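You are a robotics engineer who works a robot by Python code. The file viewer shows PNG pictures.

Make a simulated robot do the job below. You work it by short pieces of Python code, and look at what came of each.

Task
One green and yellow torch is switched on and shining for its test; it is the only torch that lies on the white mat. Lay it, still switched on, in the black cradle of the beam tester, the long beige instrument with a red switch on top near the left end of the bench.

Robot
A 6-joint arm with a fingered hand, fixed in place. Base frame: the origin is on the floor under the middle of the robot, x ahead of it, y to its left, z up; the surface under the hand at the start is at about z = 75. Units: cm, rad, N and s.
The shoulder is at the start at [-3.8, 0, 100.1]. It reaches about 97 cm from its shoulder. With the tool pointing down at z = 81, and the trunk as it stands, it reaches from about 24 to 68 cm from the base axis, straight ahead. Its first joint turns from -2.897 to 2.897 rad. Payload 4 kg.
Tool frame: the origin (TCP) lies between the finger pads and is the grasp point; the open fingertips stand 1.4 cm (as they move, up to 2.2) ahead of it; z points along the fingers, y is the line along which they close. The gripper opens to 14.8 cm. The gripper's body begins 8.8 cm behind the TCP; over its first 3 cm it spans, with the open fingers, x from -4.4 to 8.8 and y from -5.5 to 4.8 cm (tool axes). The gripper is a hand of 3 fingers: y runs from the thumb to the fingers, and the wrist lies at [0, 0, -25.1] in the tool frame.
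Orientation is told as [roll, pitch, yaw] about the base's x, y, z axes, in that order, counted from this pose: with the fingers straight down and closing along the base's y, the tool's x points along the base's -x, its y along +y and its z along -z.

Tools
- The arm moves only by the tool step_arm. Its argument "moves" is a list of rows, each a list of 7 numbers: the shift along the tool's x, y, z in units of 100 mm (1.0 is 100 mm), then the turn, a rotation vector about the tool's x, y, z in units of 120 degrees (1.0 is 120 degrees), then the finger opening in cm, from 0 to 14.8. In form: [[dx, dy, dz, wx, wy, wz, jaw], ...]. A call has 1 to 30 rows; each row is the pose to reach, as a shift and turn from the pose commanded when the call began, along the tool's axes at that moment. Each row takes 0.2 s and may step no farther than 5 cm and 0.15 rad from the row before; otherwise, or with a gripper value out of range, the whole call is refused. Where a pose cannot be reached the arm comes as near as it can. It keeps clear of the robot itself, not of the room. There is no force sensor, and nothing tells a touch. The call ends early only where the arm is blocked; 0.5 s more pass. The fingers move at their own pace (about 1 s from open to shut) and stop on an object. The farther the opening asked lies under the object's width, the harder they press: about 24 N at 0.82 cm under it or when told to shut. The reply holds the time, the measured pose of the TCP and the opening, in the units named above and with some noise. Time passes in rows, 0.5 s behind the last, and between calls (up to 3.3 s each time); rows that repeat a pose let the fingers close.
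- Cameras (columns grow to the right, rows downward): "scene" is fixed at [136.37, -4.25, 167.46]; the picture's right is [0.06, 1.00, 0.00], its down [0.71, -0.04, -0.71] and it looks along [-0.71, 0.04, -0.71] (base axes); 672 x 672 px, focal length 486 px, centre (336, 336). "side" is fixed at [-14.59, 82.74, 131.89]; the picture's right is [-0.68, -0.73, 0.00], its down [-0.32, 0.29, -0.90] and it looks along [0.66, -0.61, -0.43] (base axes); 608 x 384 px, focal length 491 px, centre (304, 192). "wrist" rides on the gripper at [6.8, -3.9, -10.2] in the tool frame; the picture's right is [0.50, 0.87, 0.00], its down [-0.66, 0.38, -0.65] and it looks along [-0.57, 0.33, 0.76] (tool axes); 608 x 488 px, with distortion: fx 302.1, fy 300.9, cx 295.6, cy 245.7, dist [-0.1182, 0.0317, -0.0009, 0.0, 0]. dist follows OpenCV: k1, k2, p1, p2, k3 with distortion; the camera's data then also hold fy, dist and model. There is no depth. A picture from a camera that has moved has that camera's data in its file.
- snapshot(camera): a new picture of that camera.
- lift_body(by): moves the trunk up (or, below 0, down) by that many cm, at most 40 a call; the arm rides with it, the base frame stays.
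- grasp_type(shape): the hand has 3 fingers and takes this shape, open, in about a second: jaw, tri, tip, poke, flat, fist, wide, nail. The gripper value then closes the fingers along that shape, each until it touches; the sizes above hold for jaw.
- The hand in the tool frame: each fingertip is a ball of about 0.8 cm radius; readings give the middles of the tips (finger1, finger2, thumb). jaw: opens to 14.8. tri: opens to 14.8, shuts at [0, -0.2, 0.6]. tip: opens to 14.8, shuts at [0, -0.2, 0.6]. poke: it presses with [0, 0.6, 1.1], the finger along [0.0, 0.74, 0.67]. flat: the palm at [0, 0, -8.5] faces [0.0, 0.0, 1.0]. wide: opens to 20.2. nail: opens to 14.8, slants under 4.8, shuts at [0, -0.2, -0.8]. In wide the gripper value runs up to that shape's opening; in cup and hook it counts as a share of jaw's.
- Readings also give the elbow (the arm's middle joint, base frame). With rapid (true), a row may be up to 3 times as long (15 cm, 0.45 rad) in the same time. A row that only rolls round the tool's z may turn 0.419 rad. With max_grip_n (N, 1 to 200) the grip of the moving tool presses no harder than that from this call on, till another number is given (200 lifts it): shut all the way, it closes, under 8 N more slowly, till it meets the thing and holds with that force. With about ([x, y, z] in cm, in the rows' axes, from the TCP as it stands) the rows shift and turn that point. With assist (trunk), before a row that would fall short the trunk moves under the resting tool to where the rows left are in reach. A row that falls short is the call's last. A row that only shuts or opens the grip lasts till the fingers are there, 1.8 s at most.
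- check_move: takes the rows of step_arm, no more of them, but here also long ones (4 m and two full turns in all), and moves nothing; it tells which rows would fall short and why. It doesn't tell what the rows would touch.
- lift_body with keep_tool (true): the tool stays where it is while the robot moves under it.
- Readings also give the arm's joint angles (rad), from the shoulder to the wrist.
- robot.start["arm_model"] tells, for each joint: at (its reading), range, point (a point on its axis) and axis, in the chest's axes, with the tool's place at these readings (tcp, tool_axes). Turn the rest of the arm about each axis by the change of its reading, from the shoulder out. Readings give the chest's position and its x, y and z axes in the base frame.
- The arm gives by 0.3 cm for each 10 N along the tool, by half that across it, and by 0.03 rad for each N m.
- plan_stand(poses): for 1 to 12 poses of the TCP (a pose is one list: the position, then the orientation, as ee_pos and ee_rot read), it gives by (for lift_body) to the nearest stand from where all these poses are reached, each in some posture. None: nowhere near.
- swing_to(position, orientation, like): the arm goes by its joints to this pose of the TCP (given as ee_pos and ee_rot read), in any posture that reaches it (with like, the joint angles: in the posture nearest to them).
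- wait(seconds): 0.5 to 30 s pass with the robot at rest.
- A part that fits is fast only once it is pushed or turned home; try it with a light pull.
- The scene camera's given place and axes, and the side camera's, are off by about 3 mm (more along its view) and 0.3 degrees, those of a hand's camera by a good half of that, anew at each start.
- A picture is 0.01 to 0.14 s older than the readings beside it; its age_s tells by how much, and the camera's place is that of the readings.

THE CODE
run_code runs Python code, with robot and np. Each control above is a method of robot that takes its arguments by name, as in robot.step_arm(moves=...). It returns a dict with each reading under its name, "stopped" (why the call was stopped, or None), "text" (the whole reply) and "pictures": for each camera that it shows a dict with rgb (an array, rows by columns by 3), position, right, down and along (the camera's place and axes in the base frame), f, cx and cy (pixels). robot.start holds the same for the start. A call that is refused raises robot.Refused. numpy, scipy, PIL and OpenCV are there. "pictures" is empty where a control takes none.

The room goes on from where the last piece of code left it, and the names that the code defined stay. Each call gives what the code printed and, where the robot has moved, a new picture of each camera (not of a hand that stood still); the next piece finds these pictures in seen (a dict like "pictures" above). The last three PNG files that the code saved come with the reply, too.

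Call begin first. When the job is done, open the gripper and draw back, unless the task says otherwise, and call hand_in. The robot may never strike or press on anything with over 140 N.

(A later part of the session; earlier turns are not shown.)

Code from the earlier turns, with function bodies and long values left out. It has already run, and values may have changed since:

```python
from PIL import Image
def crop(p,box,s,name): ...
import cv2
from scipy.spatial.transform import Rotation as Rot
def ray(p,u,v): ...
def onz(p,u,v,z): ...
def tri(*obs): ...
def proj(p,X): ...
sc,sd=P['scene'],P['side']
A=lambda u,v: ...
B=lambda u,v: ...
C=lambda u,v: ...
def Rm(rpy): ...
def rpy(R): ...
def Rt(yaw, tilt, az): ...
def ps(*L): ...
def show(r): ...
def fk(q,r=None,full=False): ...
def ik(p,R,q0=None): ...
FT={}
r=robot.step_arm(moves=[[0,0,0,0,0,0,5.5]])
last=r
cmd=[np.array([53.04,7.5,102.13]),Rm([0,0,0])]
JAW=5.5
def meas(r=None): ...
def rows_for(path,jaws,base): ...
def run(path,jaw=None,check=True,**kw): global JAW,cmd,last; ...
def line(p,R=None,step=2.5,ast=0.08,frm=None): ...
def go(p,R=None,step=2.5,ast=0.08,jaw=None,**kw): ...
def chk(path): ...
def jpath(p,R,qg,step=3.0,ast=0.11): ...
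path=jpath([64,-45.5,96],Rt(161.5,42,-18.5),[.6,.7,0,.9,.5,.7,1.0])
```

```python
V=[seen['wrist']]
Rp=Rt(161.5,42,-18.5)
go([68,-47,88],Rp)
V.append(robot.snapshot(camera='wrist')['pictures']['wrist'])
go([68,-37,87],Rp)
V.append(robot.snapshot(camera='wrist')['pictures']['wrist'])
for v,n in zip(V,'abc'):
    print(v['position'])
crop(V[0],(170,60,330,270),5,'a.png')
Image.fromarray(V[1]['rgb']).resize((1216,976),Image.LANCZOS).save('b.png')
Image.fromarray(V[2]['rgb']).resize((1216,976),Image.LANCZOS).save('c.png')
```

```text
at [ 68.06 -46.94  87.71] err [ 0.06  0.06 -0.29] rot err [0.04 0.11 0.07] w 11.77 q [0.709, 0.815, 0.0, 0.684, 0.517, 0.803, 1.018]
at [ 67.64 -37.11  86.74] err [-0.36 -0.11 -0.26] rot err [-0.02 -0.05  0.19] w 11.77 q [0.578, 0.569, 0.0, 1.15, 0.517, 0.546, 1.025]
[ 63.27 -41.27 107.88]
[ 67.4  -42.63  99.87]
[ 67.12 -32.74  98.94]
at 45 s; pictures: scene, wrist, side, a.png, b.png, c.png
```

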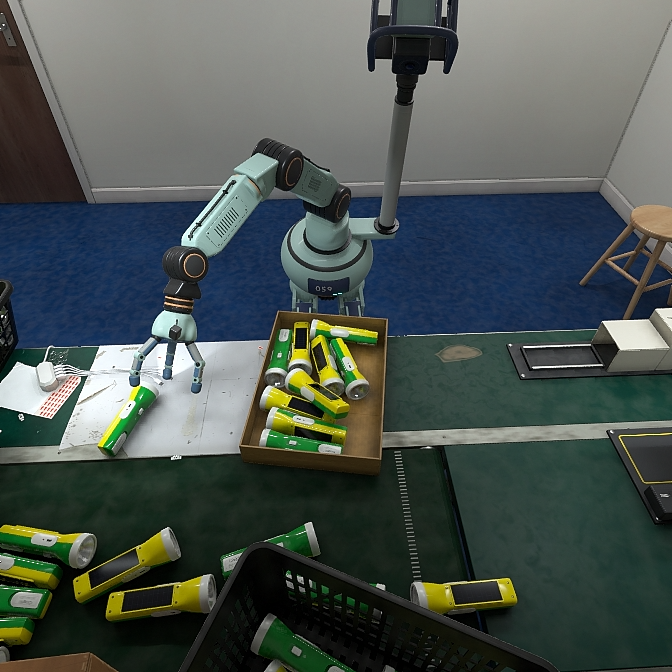

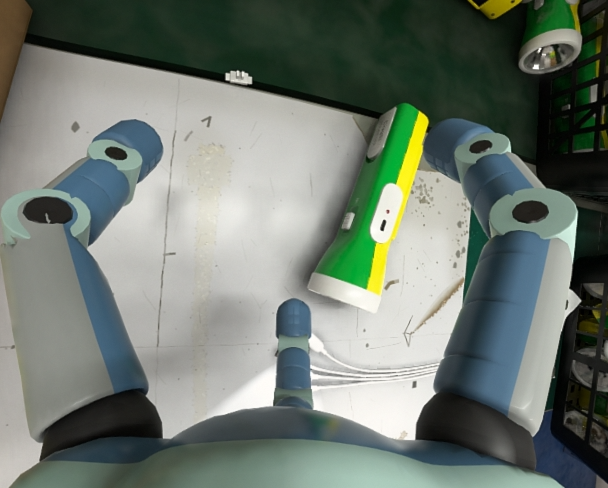

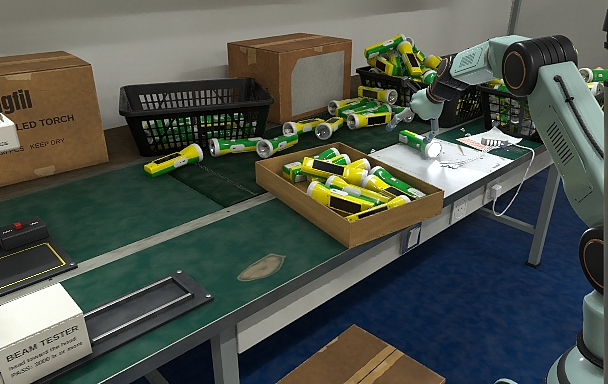

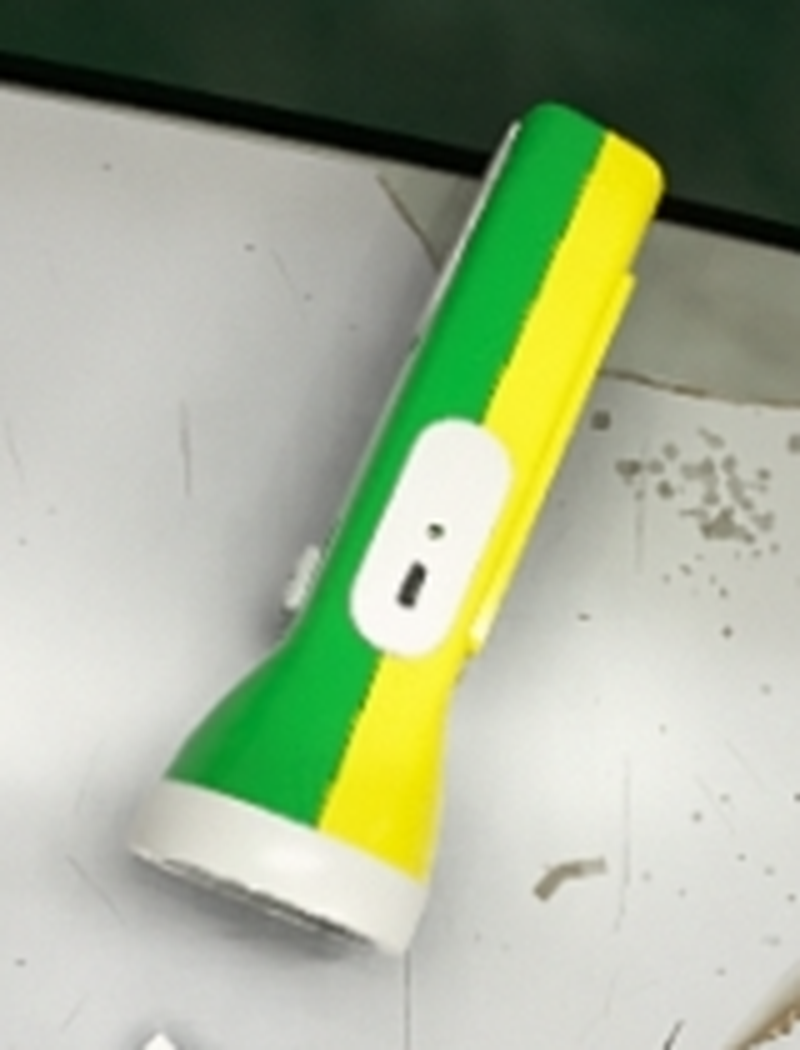

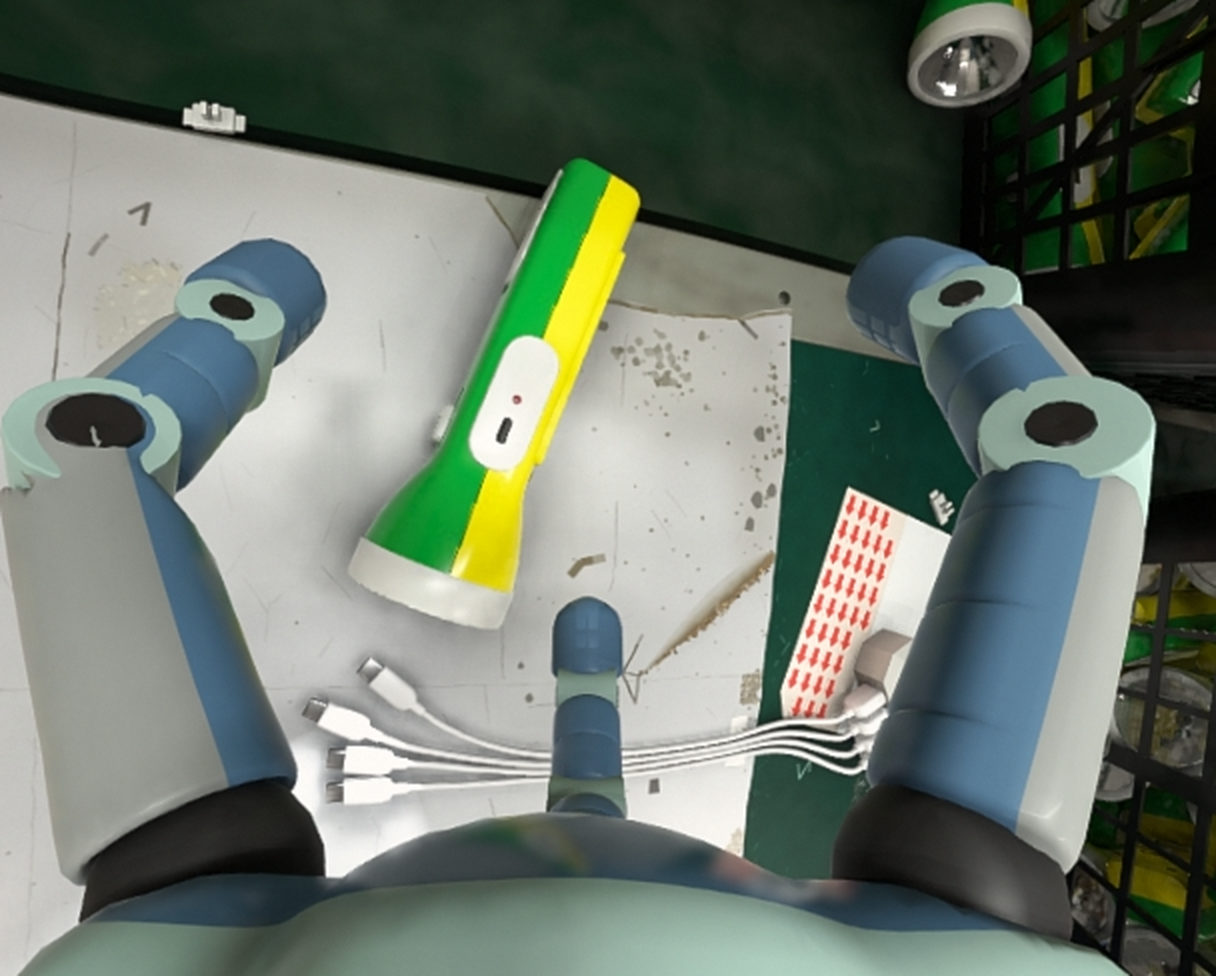

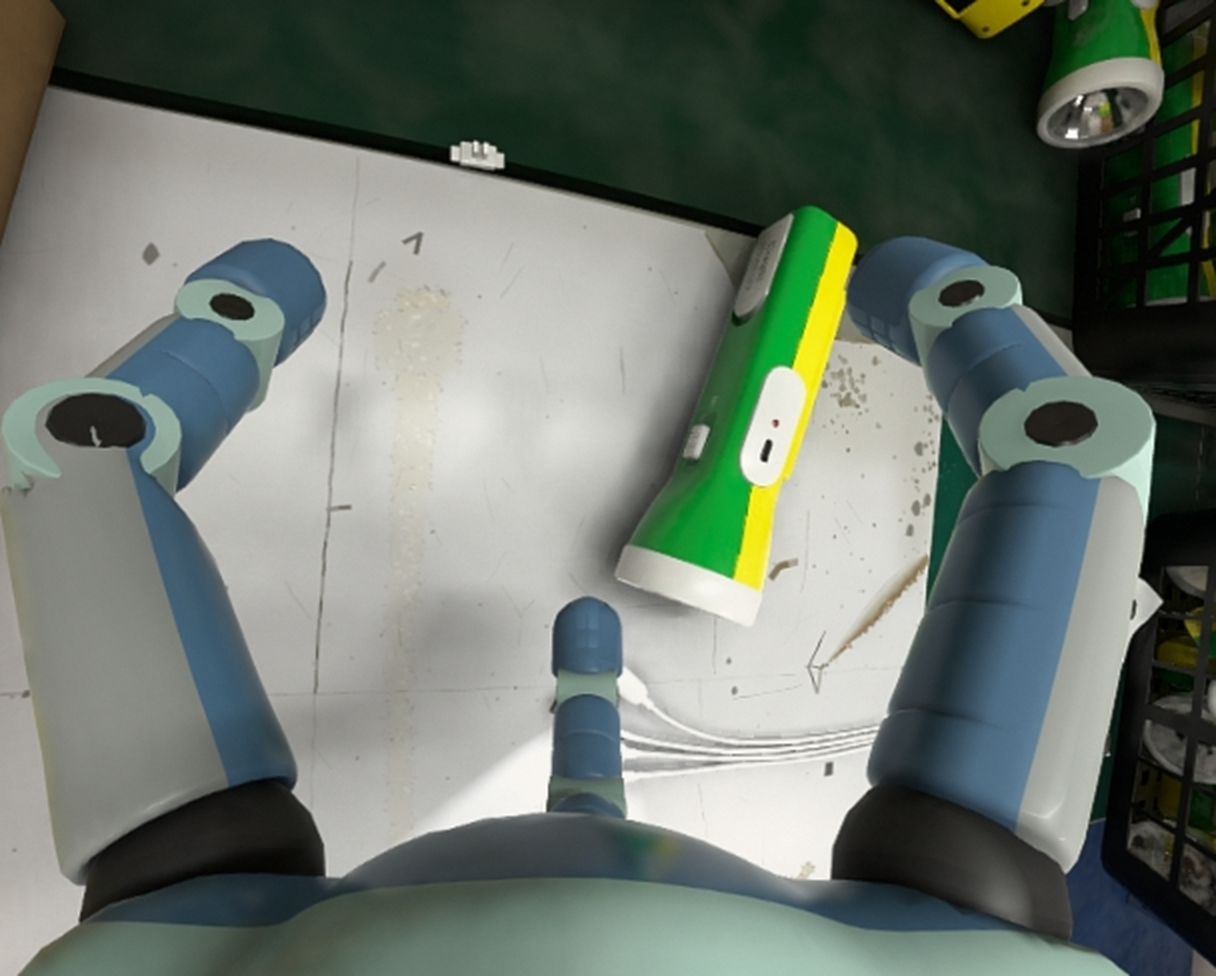

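```python
a=lambda u,v:(V[0],170+u/5-.5,60+v/5-.5)
b=lambda u,v:(V[1],u/2-.5,v/2-.5)
c=lambda u,v:(V[2],u/2-.5,v/2-.5)
F={}
F['led']=tri(a(435,531),b(517,399),c(777,423))
F['usb']=tri(a(412,584),b(504,430),c(766,450))
F['seam tail']=tri(a(608,131),b(612,175),c(837,222))
F['seam head']=tri(a(319,828),b(450,574),c(734,579))
F['switch']=tri(a(301,578),b(441,425),c(695,441))
F['mat mark']=tri(a(570,873),b(586,563),c(782,568))
F['mat mark2']=tri(b(141,210),c(415,240))
F['mat mark3']=tri(b(654,786),c(829,769))
F['panel end']=tri(b(506,290),c(738,320))
for k,v in F.items(): print(k,*v)
h=F['seam head'][0];t=F['seam tail'][0];d=h-t;print(np.degrees(np.arctan2(d[1],d[0])),np.linalg.norm(d))
crop(V[2],(290,90,450,330),5,'a.png')
crop(V[1],(160,70,330,330),4,'b.png')
```

```text
led [ 69.83 -46.76  79.92] [0.06 0.05 0.06]
usb [ 68.78 -46.42  79.84] [0.07 0.05 0.07]
seam tail [ 78.7  -49.72  79.12] [0.1  0.06 0.08]
seam head [ 64.02 -44.9   80.73] [0.08 0.02 0.09]
switch [ 68.96 -44.55  77.7 ] [0.13 0.09 0.05]
mat mark [ 63.64 -51.4   75.04] [0.12 0.05 0.14]
mat mark2 [ 75.82 -33.3   74.93] [0.03 0.03]
mat mark3 [ 52.72 -55.89  74.92] [0.05 0.05]
panel end [ 74.39 -46.67  76.76] [0. 0.]
161.799934283294 15.535376327809718
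at 45 s; pictures: a.png, b.png
```

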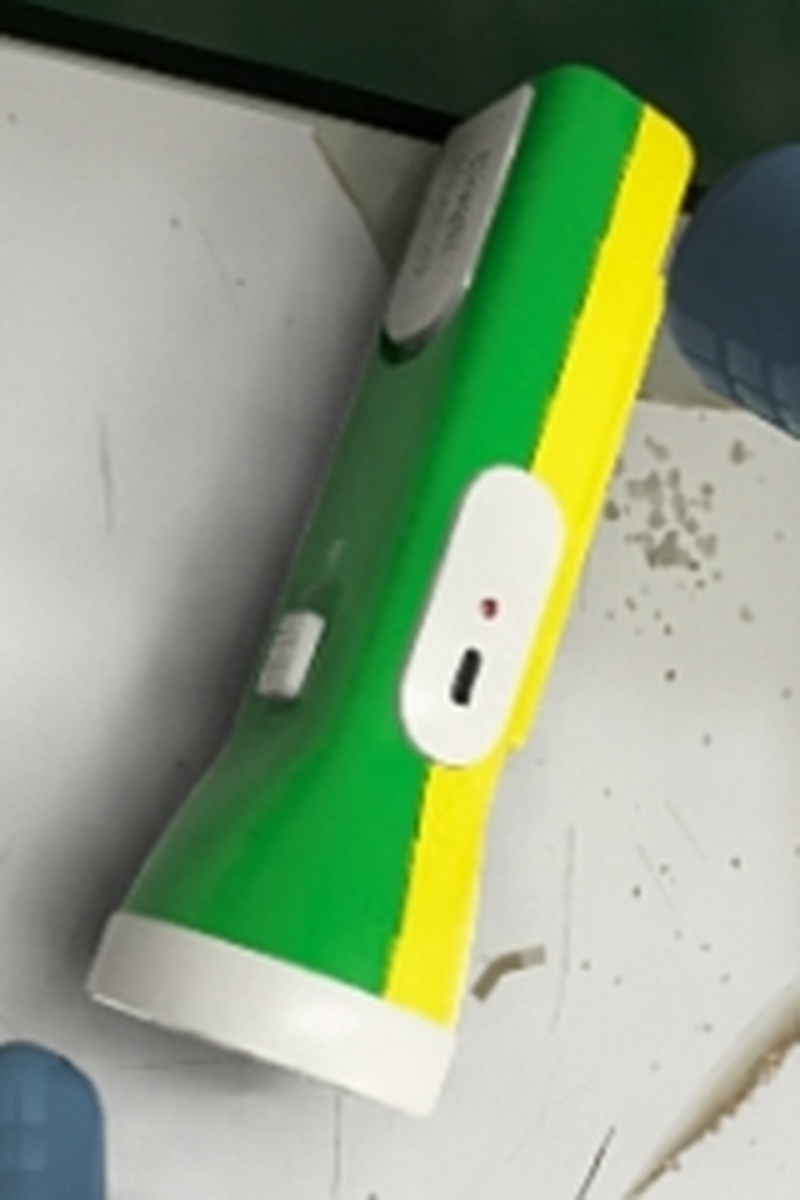

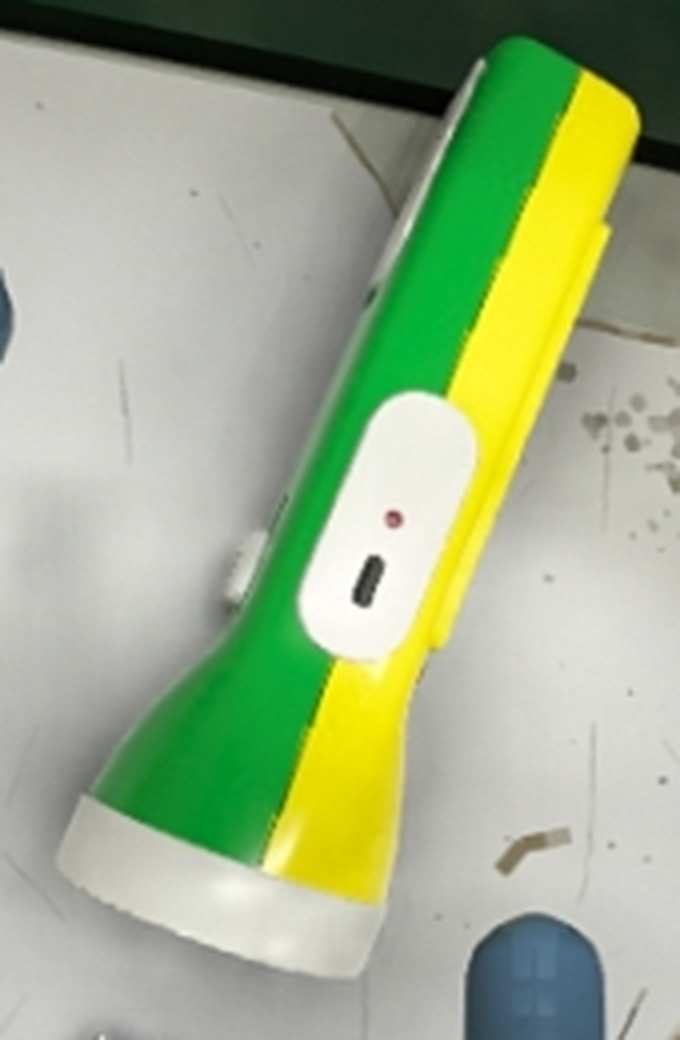

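```python
from PIL import ImageDraw
def ortho(p,o,ex,ey,xr,yr,s=40,name=None,grid=1):
    xs=np.arange(xr[0],xr[1],1/s);ys=np.arange(yr[1],yr[0],-1/s)
    X,Y=np.meshgrid(xs,ys);W=np.array(o)+X[...,None]*np.array(ex)+Y[...,None]*np.array(ey)
    c=W-p['position'];x=c@p['right']/(c@p['along']);y=c@p['down']/(c@p['along'])
    if 'dist' in p:
        k1,k2,p1,p2,k3=p['dist'];r2=x*x+y*y;f=1+k1*r2+k2*r2*r2
        x,y=x*f+2*p1*x*y+p2*(r2+2*x*x),y*f+p1*(r2+2*y*y)+2*p2*x*y
    im=cv2.remap(p['rgb'],(x*p['f']+p['cx']).astype('f4'),(y*p.get('fy',p['f'])+p['cy']).astype('f4'),cv2.INTER_CUBIC)
    im=Image.fromarray(im);d=ImageDraw.Draw(im,'RGBA')
    for g in np.arange(np.ceil(xr[0]),xr[1],grid):
        d.line([((g-xr[0])*s,0),((g-xr[0])*s,im.height)],fill=(255,0,0,70));d.text(((g-xr[0])*s+2,2),'%g'%g,fill=(255,0,255,255))
    for g in np.arange(np.ceil(yr[0]),yr[1],grid):
        d.line([(0,(yr[1]-g)*s),(im.width,(yr[1]-g)*s)],fill=(255,0,0,70));d.text((2,(yr[1]-g)*s+2),'%g'%g,fill=(255,0,255,255))
    if name: im.save(name)
    return im
u=np.array([np.cos(np.radians(-18.2)),np.sin(np.radians(-18.2)),0]);n=np.array([-u[1],u[0],0]);Z=np.array([0,0,1.])
O=np.array([64.02,-44.9,0])-1.5*u
for k,v in F.items(): print(k,np.array([(v[0]-O)@u,(v[0]-O)@n,v[0][2]]))
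ortho(V[1],O+Z*78,u,n,(-3,20),(-5,5),50,'a.png')
ortho(V[2],O+n*1.7,u,Z,(-3,20),(73,83),50,'b.png')
ortho(sd,O+n*1.7,u,Z,(-3,20),(73,83),50,'c.png')
```

```text
led [ 7.6   0.05 79.92]
usb [ 6.49  0.05 79.84]
seam tail [16.95  0.   79.12]
seam head [ 1.5   0.   80.73]
switch [ 6.09  1.87 77.7 ]
mat mark [ 3.17 -6.29 75.04]
mat mark2 [ 9.09 14.7  74.93]
mat mark3 [ -5.8  -13.97  74.92]
panel end [11.91  1.56 76.76]
at 45 s; pictures: a.png, b.png, c.png
```

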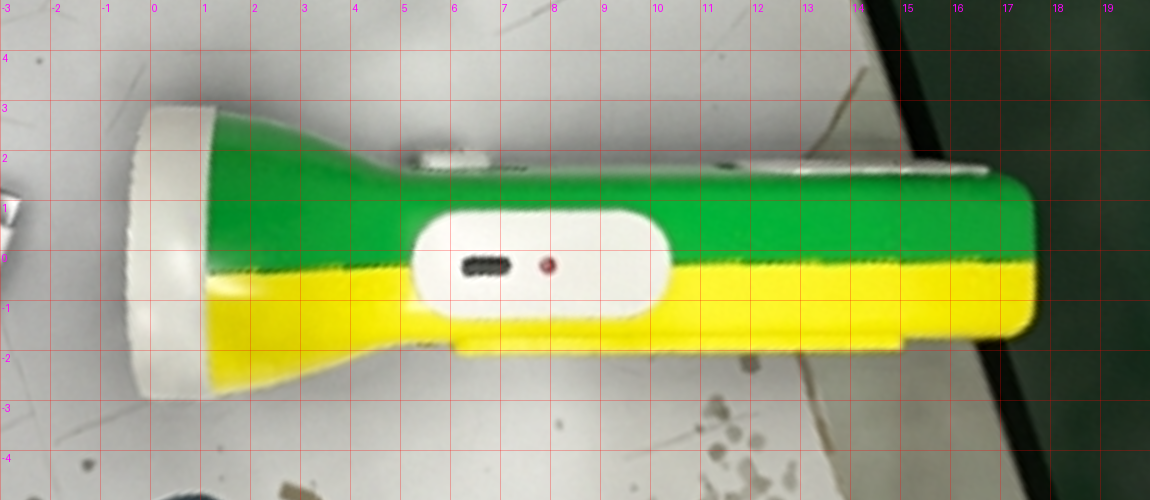

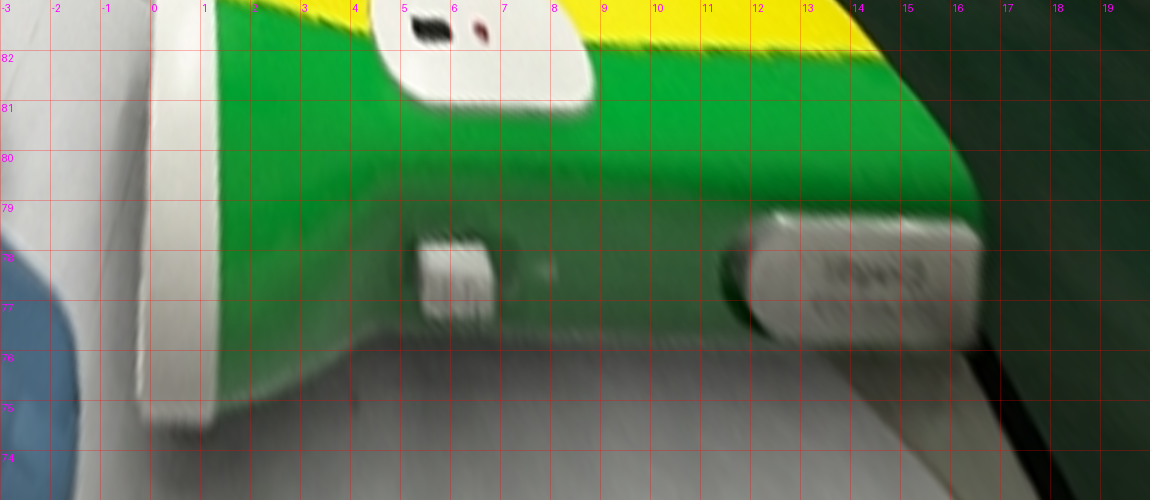

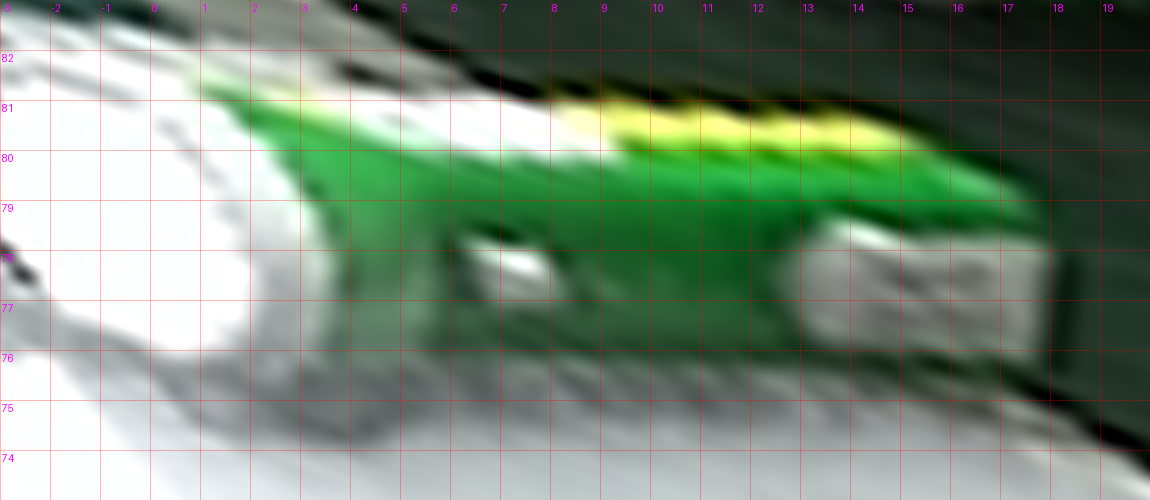

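```python
wc=dict(position=np.array([6.8,-3.9,-10.2]),right=np.array([.5,.866,0]),down=np.array([-.6558,.3785,-.6532]),along=np.array([-.5656,.3268,.7572]),f=302.1,fy=300.9,cx=295.6,cy=245.7,dist=V[0]['dist'])
for nm,uv in (('dome',(295,407)),('rim',(295,439)),('tip2',(294,315))):
    o,d=ray(wc,*uv); print(nm,[ (round(float(np.hypot(*(o+d*k)[:2])),1),round(float((o+d*k)[2]),1)) for k in (2,3,4,6,8,10,12)])
def rz(a): return Rot.from_rotvec([0,0,np.radians(a)]).as_matrix()
def Rg(az,tilt,lean=0):
    # fingers lean toward azimuth az; finger1 is on top, thumb (left) and finger2 (right) pinch. lean>0: fingers also point to the right of az
    Rb=Rt(az+180,tilt,az)@rz(-30)
    ax=np.array([np.cos(np.radians(az)),np.sin(np.radians(az)),0])
    return Rot.from_rotvec(-ax*np.radians(lean)).as_matrix()@Rb
def tips(r): return np.array([[.866*r,.5*r,.6],[-.866*r,.5*r,.6],[0,-r,.6]])
PIN=tips(2.95)[1:].mean(0)
def tf(X): return np.stack([(X-O)@u,(X-O)@n,X[...,2]],-1)
for tilt,lean in ((44,0),(46,0),(48,0),(44,6),(46,6),(48,6),(44,10)):
    R=Rg(-18.2,tilt,lean);pin=O+9.2*u-.12*n+Z*77.5;p=pin-R@PIN
    q,e=ik(p,R,[.6,.9,0,.7,.5,.7,.5])
    print(tilt,lean,p,q,round(e,2),'tips',tf(p+tips(2.95)@R.T).ravel(),'rim',tf(p+R@np.array([-4.8*.866,-2.4,-9.5])))
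```

```text
dome [(6.0, -9.5), (5.0, -9.2), (4.1, -8.8), (2.2, -8.1), (0.3, -7.4), (1.5, -6.8), (3.4, -6.1)]
rim [(5.9, -9.7), (4.9, -9.4), (4.0, -9.2), (2.0, -8.6), (0.1, -8.1), (1.8, -7.6), (3.7, -7.1)]
tip2 [(6.2, -9.0), (5.4, -8.4), (4.6, -7.8), (3.0, -6.7), (1.4, -5.5), (0.2, -4.3), (1.8, -3.1)]
44 0 [ 71.91 -47.62  78.96] [0.66 1.04 0.   0.49 0.52 0.72 0.5 ] 0.0 tips [12.38 -0.12 80.57  9.2  -2.67 77.5   9.2   2.43 77.5 ] rim [-0.21 -0.12 82.46]
46 0 [ 71.86 -47.6   78.98] [0.66 0.99 0.   0.61 0.6  0.63 0.42] 0.0 tips [12.27 -0.12 80.68  9.2  -2.67 77.5   9.2   2.43 77.5 ] rim [-0.38 -0.12 82.12]
48 0 [ 71.81 -47.59  79.  ] [0.66 0.96 0.   0.69 0.68 0.57 0.33] 0.0 tips [12.16 -0.12 80.79  9.2  -2.67 77.5   9.2   2.43 77.5 ] rim [-0.53 -0.12 81.79]
44 6 [ 71.96 -47.48  78.95] [0.63 0.99 0.   0.59 0.41 0.62 0.52] 0.0 tips [12.38  0.2  80.56  9.2  -2.66 77.77  9.2   2.42 77.23] rim [-0.21  0.4  82.43]
46 6 [ 71.91 -47.46  78.97] [0.64 0.95 0.   0.68 0.48 0.55 0.44] 0.0 tips [12.27  0.21 80.67  9.2  -2.66 77.77  9.2   2.42 77.23] rim [-0.38  0.36 82.1 ]
48 6 [ 71.86 -47.44  78.99] [0.64 0.93 0.   0.75 0.57 0.48 0.35] 0.0 tips [12.16  0.22 80.77  9.2  -2.66 77.77  9.2   2.42 77.23] rim [-0.53  0.33 81.76]
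44 10 [ 71.99 -47.38  78.93] [0.61 0.96 0.   0.65 0.32 0.57 0.55] 0.0 tips [12.38  0.41 80.53  9.2  -2.64 77.94  9.2   2.4  77.06] rim [-0.21  0.74 82.38]
at 45 s; pictures: none, as the robot has not moved
```

```python
cmd=list(meas())
R1=Rg(-18.2,46,2);pin1=O+9.3*u-.12*n+Z*77.5;p1=pin1-R1@PIN
hov=p1-2.5*u+5.5*Z
path=line(hov+[0,0,2],R1);path+=line(hov,R1,frm=path[-1])
print(chk(path+line(p1,R1,frm=path[-1])))
run(path,jaw=6.8)
def wt(r=None):
    r=r or last;p,R=meas(r);return p+np.array(r['fingertips'])@R.T
print(tf(wt()))
```

```text
every row is in reach
fingertips at the last pose, as now bent (base frame): [[77.1, -49.1, 83.5], [68.6, -52.6, 76.5], [72.3, -41.5, 76.1]]
at [ 69.93 -46.76  84.55] err [0.33 0.05 0.07] rot err [-0.    0.06 -0.15] w 6.82 q [0.675, 0.834, 0.0, 0.766, 0.576, 0.628, 0.407]
[[10.96  0.22 87.1 ]
 [ 6.62 -3.56 82.73]
 [ 6.73  3.71 82.45]]
at 47 s; pictures: scene, wrist, side
```

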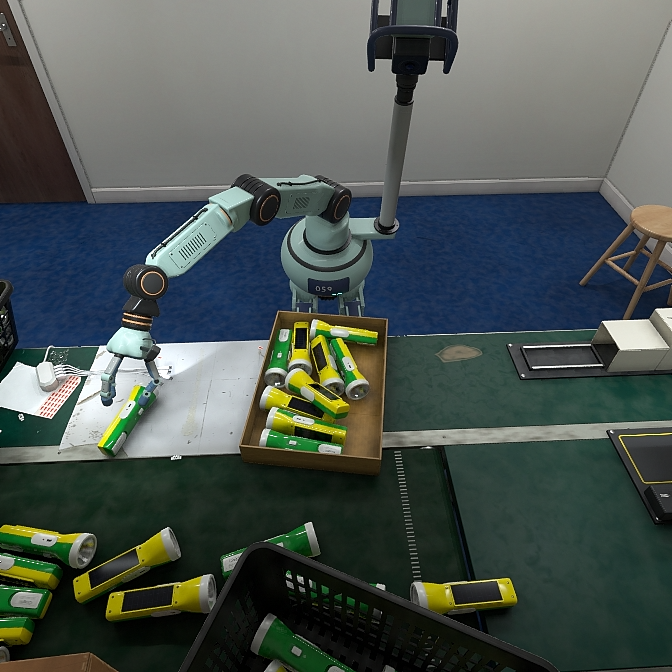

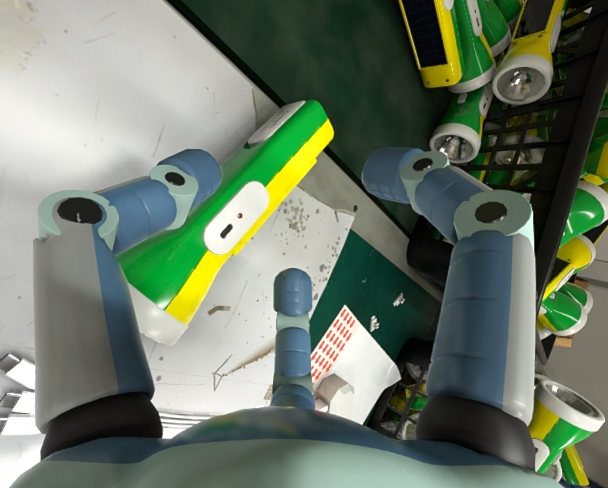

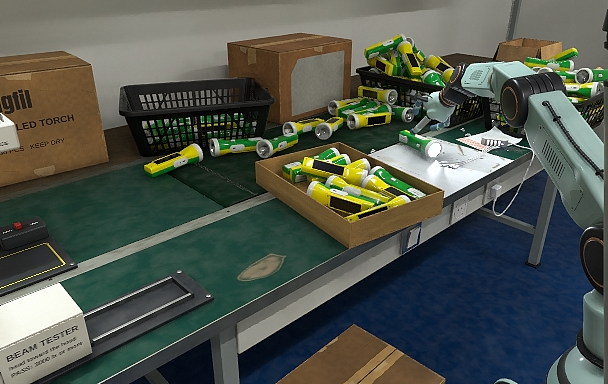

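```python
def sync(k=3):
    global cmd,last
    L=[]
    for i in range(k):
        last=robot.wait(seconds=0.5);L.append(np.r_[last['ee_pos'],Rot.from_matrix(cmd[1].T@meas()[1]).as_rotvec()])
    L=np.array(L);m=L.mean(0);print('sync',m[:3],L[:,:3].std(0),m[3:]*57.3)
    cmd=[m[:3],cmd[1]@Rot.from_rotvec(m[3:]).as_matrix()]
sync()
go(p1+[0,0,2.5]-0.3*u,R1,step=1.0)
go(p1,R1,step=0.6)
sync(2)
print(p1,tf(wt()))
```

```text
sync [ 69.92 -46.75  84.57] [0. 0. 0.] [-0.11 -0.08  0.16]
at [ 71.58 -47.46  81.53] err [-0.11  0.03  0.05] rot err [-0.    0.06 -0.21] w 6.82 q [0.663, 0.953, 0.0, 0.611, 0.534, 0.653, 0.459]
at [ 71.92 -47.65  79.02] err [-0.05 -0.06  0.04] rot err [ 0.02  0.01 -0.15] w 6.82 q [0.654, 0.984, 0.0, 0.62, 0.555, 0.614, 0.435]
sync [ 71.92 -47.67  79.01] [0. 0. 0.] [-0.11 -0.08  0.16]
[ 71.97 -47.59  78.98] [[13.13 -0.03 81.56]
 [ 8.8  -3.8  77.19]
 [ 8.91  3.47 76.91]]
at 52 s; pictures: scene, wrist, side
```

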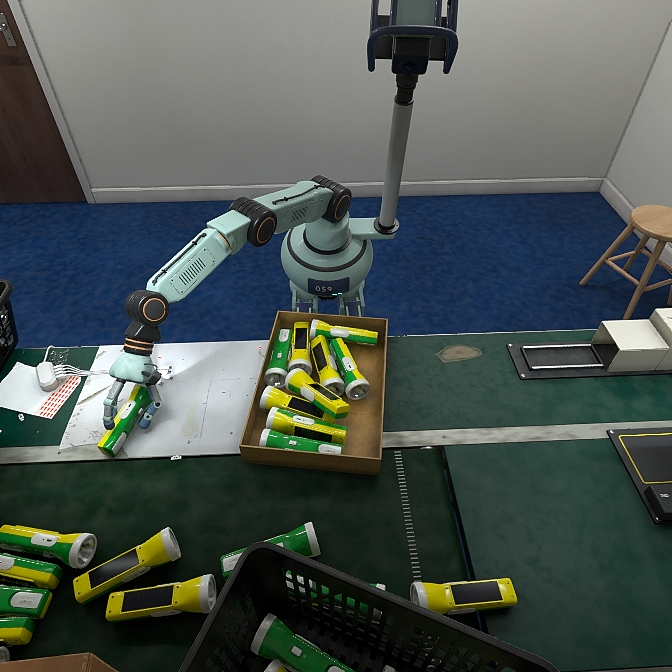

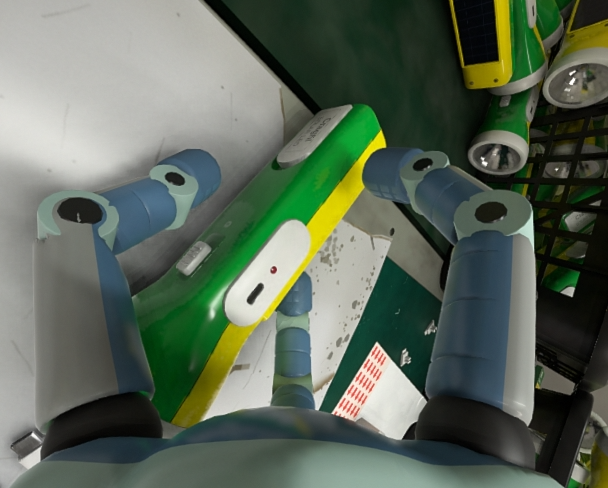

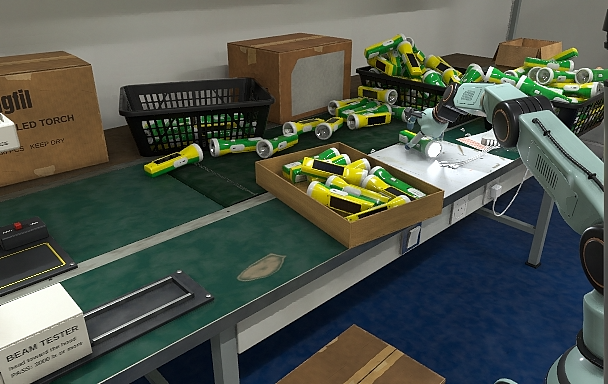

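```python
go(p1+[0,0,-0.2],R1,step=0.6)
def grip(w,**kw):
    global last,JAW
    JAW=w; last=robot.step_arm(moves=[[0,0,0,0,0,0,w]],**kw); print(last['stopped'],last['width'],last['fingertips'],last['ee_pos'],last['ee_rot'])
grip(5.0,max_grip_n=12)
print(tf(wt()))
```

```text
at [ 71.84 -47.57  78.84] err [-0.13  0.02  0.06] rot err [ 0.02  0.01 -0.15] w 6.82 q [0.653, 0.984, 0.0, 0.628, 0.559, 0.606, 0.429]
None 4.77 [[2.79, 1.65, 0.6], [-2.94, 1.61, 0.58], [-0.04, -3.28, 0.58]] [71.84, -47.58, 78.83] [0.511, 0.65, -2.749]
[[12.45 -0.08 80.74]
 [ 8.96 -3.02 77.27]
 [ 9.03  2.66 77.13]]
at 54 s; pictures: scene, wrist, side
```

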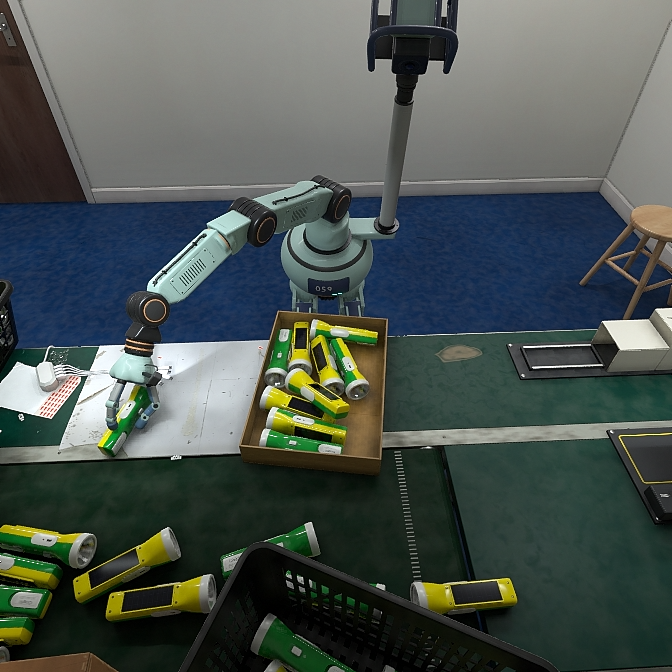

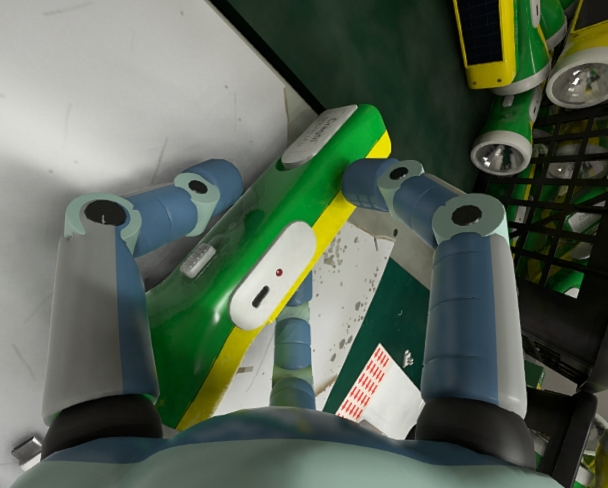

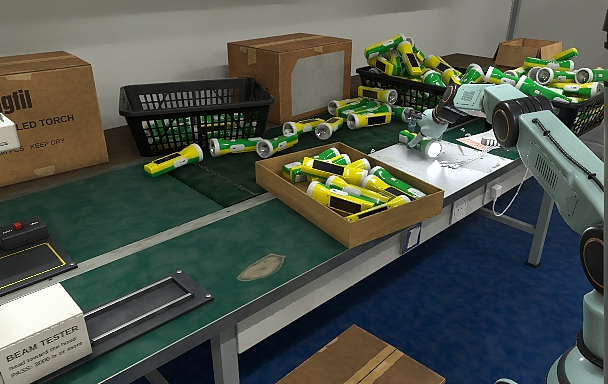

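```python
grip(2.5,max_grip_n=12)
print(tf(wt()))
```

```text
None 3.96 [[2.23, 1.34, 0.56], [-2.27, 1.4, 0.43], [-0.05, -2.56, 0.5]] [71.93, -47.58, 78.65] [0.511, 0.652, -2.747]
[[12.06 -0.08 80.14]
 [ 9.28 -2.46 77.52]
 [ 9.3   2.07 77.28]]
at 55 s; pictures: scene, wrist, side
```

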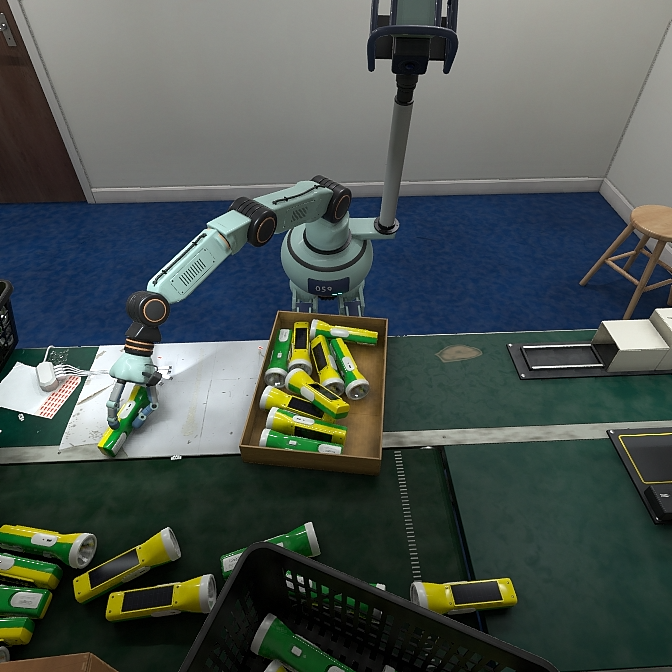

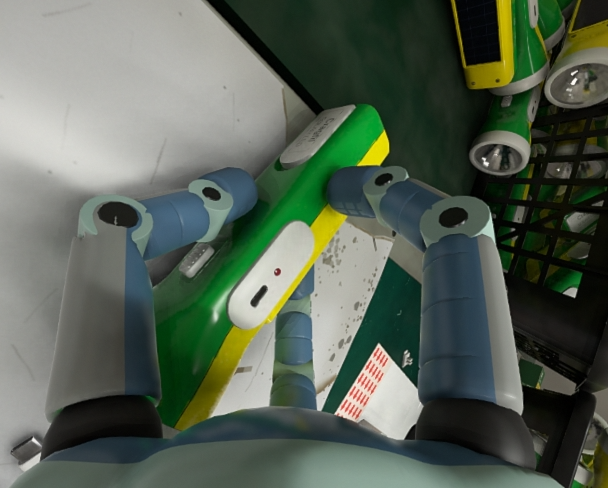

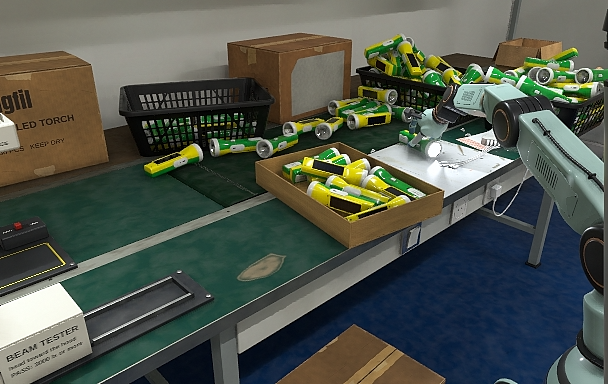

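```python
G0=seen['wrist']; pg1,Rg1=meas()
go(cmd[0]+[0,0,1.5]-0.3*u,step=0.4)
print(last['fingertips'])
w=robot.snapshot(camera='wrist')['pictures']['wrist']
Image.fromarray(np.hstack([G0['rgb'][60:440,100:440],w['rgb'][60:440,100:440]])).resize((1360,760)).save('a.png')
```

```text
at [ 71.7  -47.26  80.23] err [ 0.01  0.23 -0.05] rot err [ 0.09 -0.03 -0.12] w 3.82 q [0.656, 0.953, 0.0, 0.653, 0.557, 0.613, 0.431]
[[1.69, 0.96, 0.28], [-2.15, 1.42, 0.5], [-0.03, -2.5, 0.44]]
at 56 s; pictures: scene, wrist, side, a.png
```

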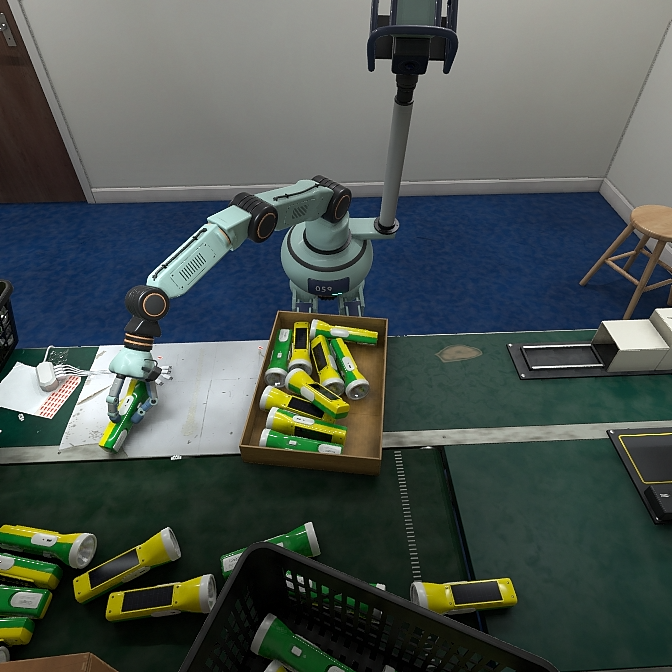

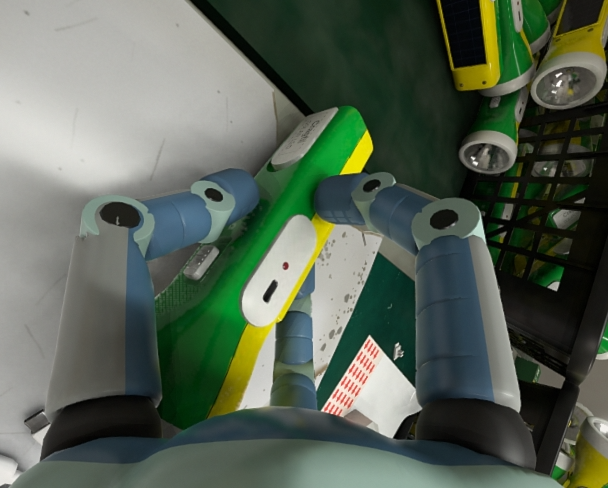

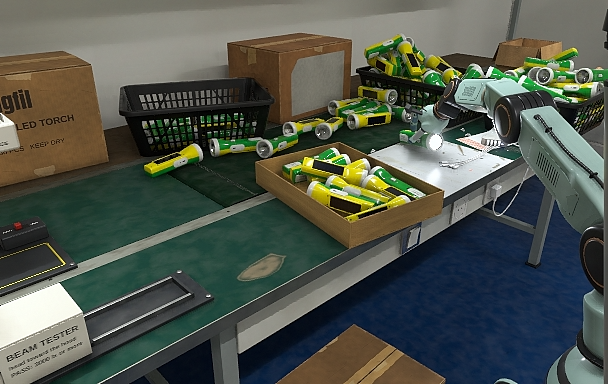

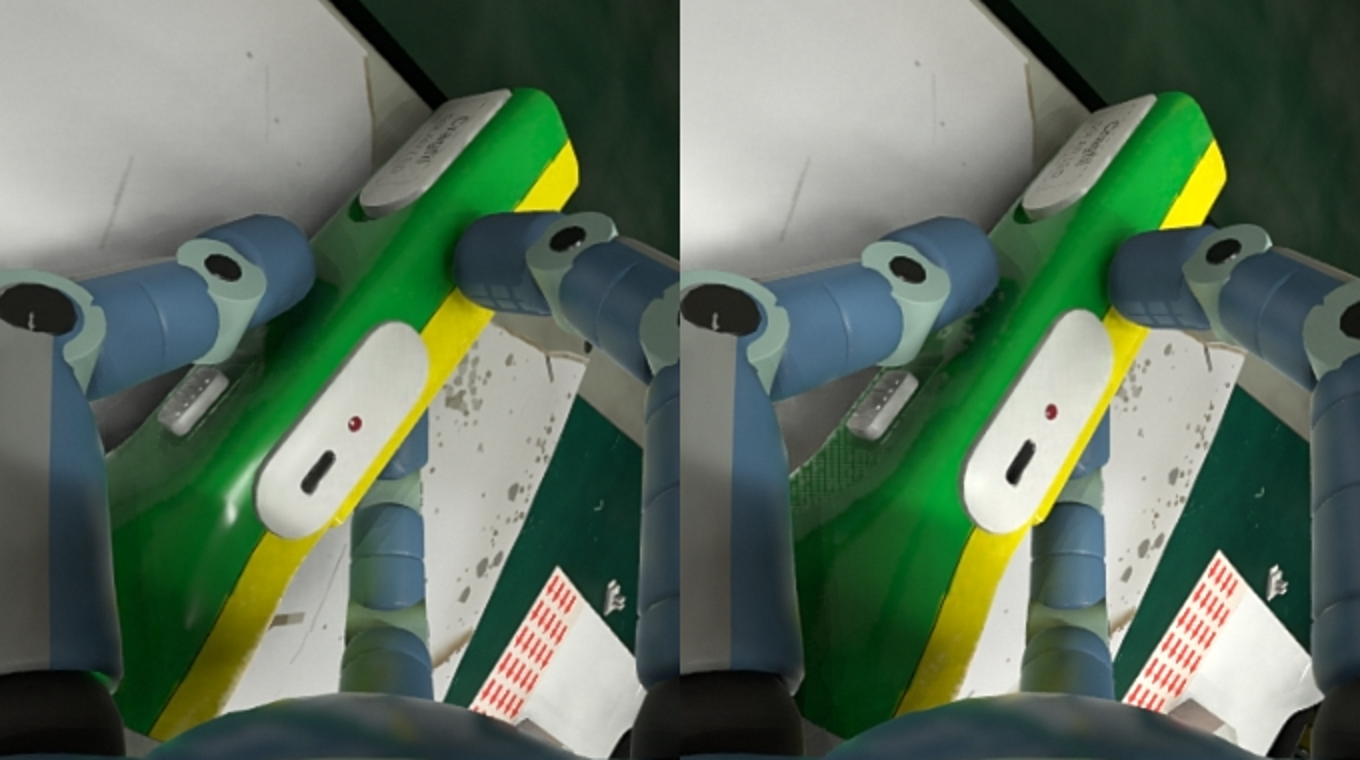

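```python
G1=seen['wrist']
go(cmd[0]+[0,0,2]-1.0*u,step=0.5)
print(last['fingertips'])
last=robot.wait(seconds=2);print(last['fingertips'])
w=robot.snapshot(camera='wrist')['pictures']['wrist']
Image.fromarray(np.hstack([G1['rgb'][60:440,100:440],w['rgb'][60:440,100:440]])).resize((1360,760)).save('a.png')
s_=robot.snapshot(camera='side')['pictures']['side'];crop(s_,(380,85,480,175),9,'b.png')
```

```text
at [ 70.77 -47.06  82.34] err [0.03 0.12 0.06] rot err [ 0.09 -0.03 -0.12] w 3.85 q [0.668, 0.887, 0.0, 0.724, 0.576, 0.614, 0.408]
[[1.67, 0.84, 0.31], [-2.3, 1.24, 0.52], [0.0, -2.57, 0.46]]
[[1.68, 0.96, 0.46], [-2.3, 1.24, 0.52], [0.0, -2.57, 0.46]]
at 60 s; pictures: scene, wrist, side, a.png, b.png
```

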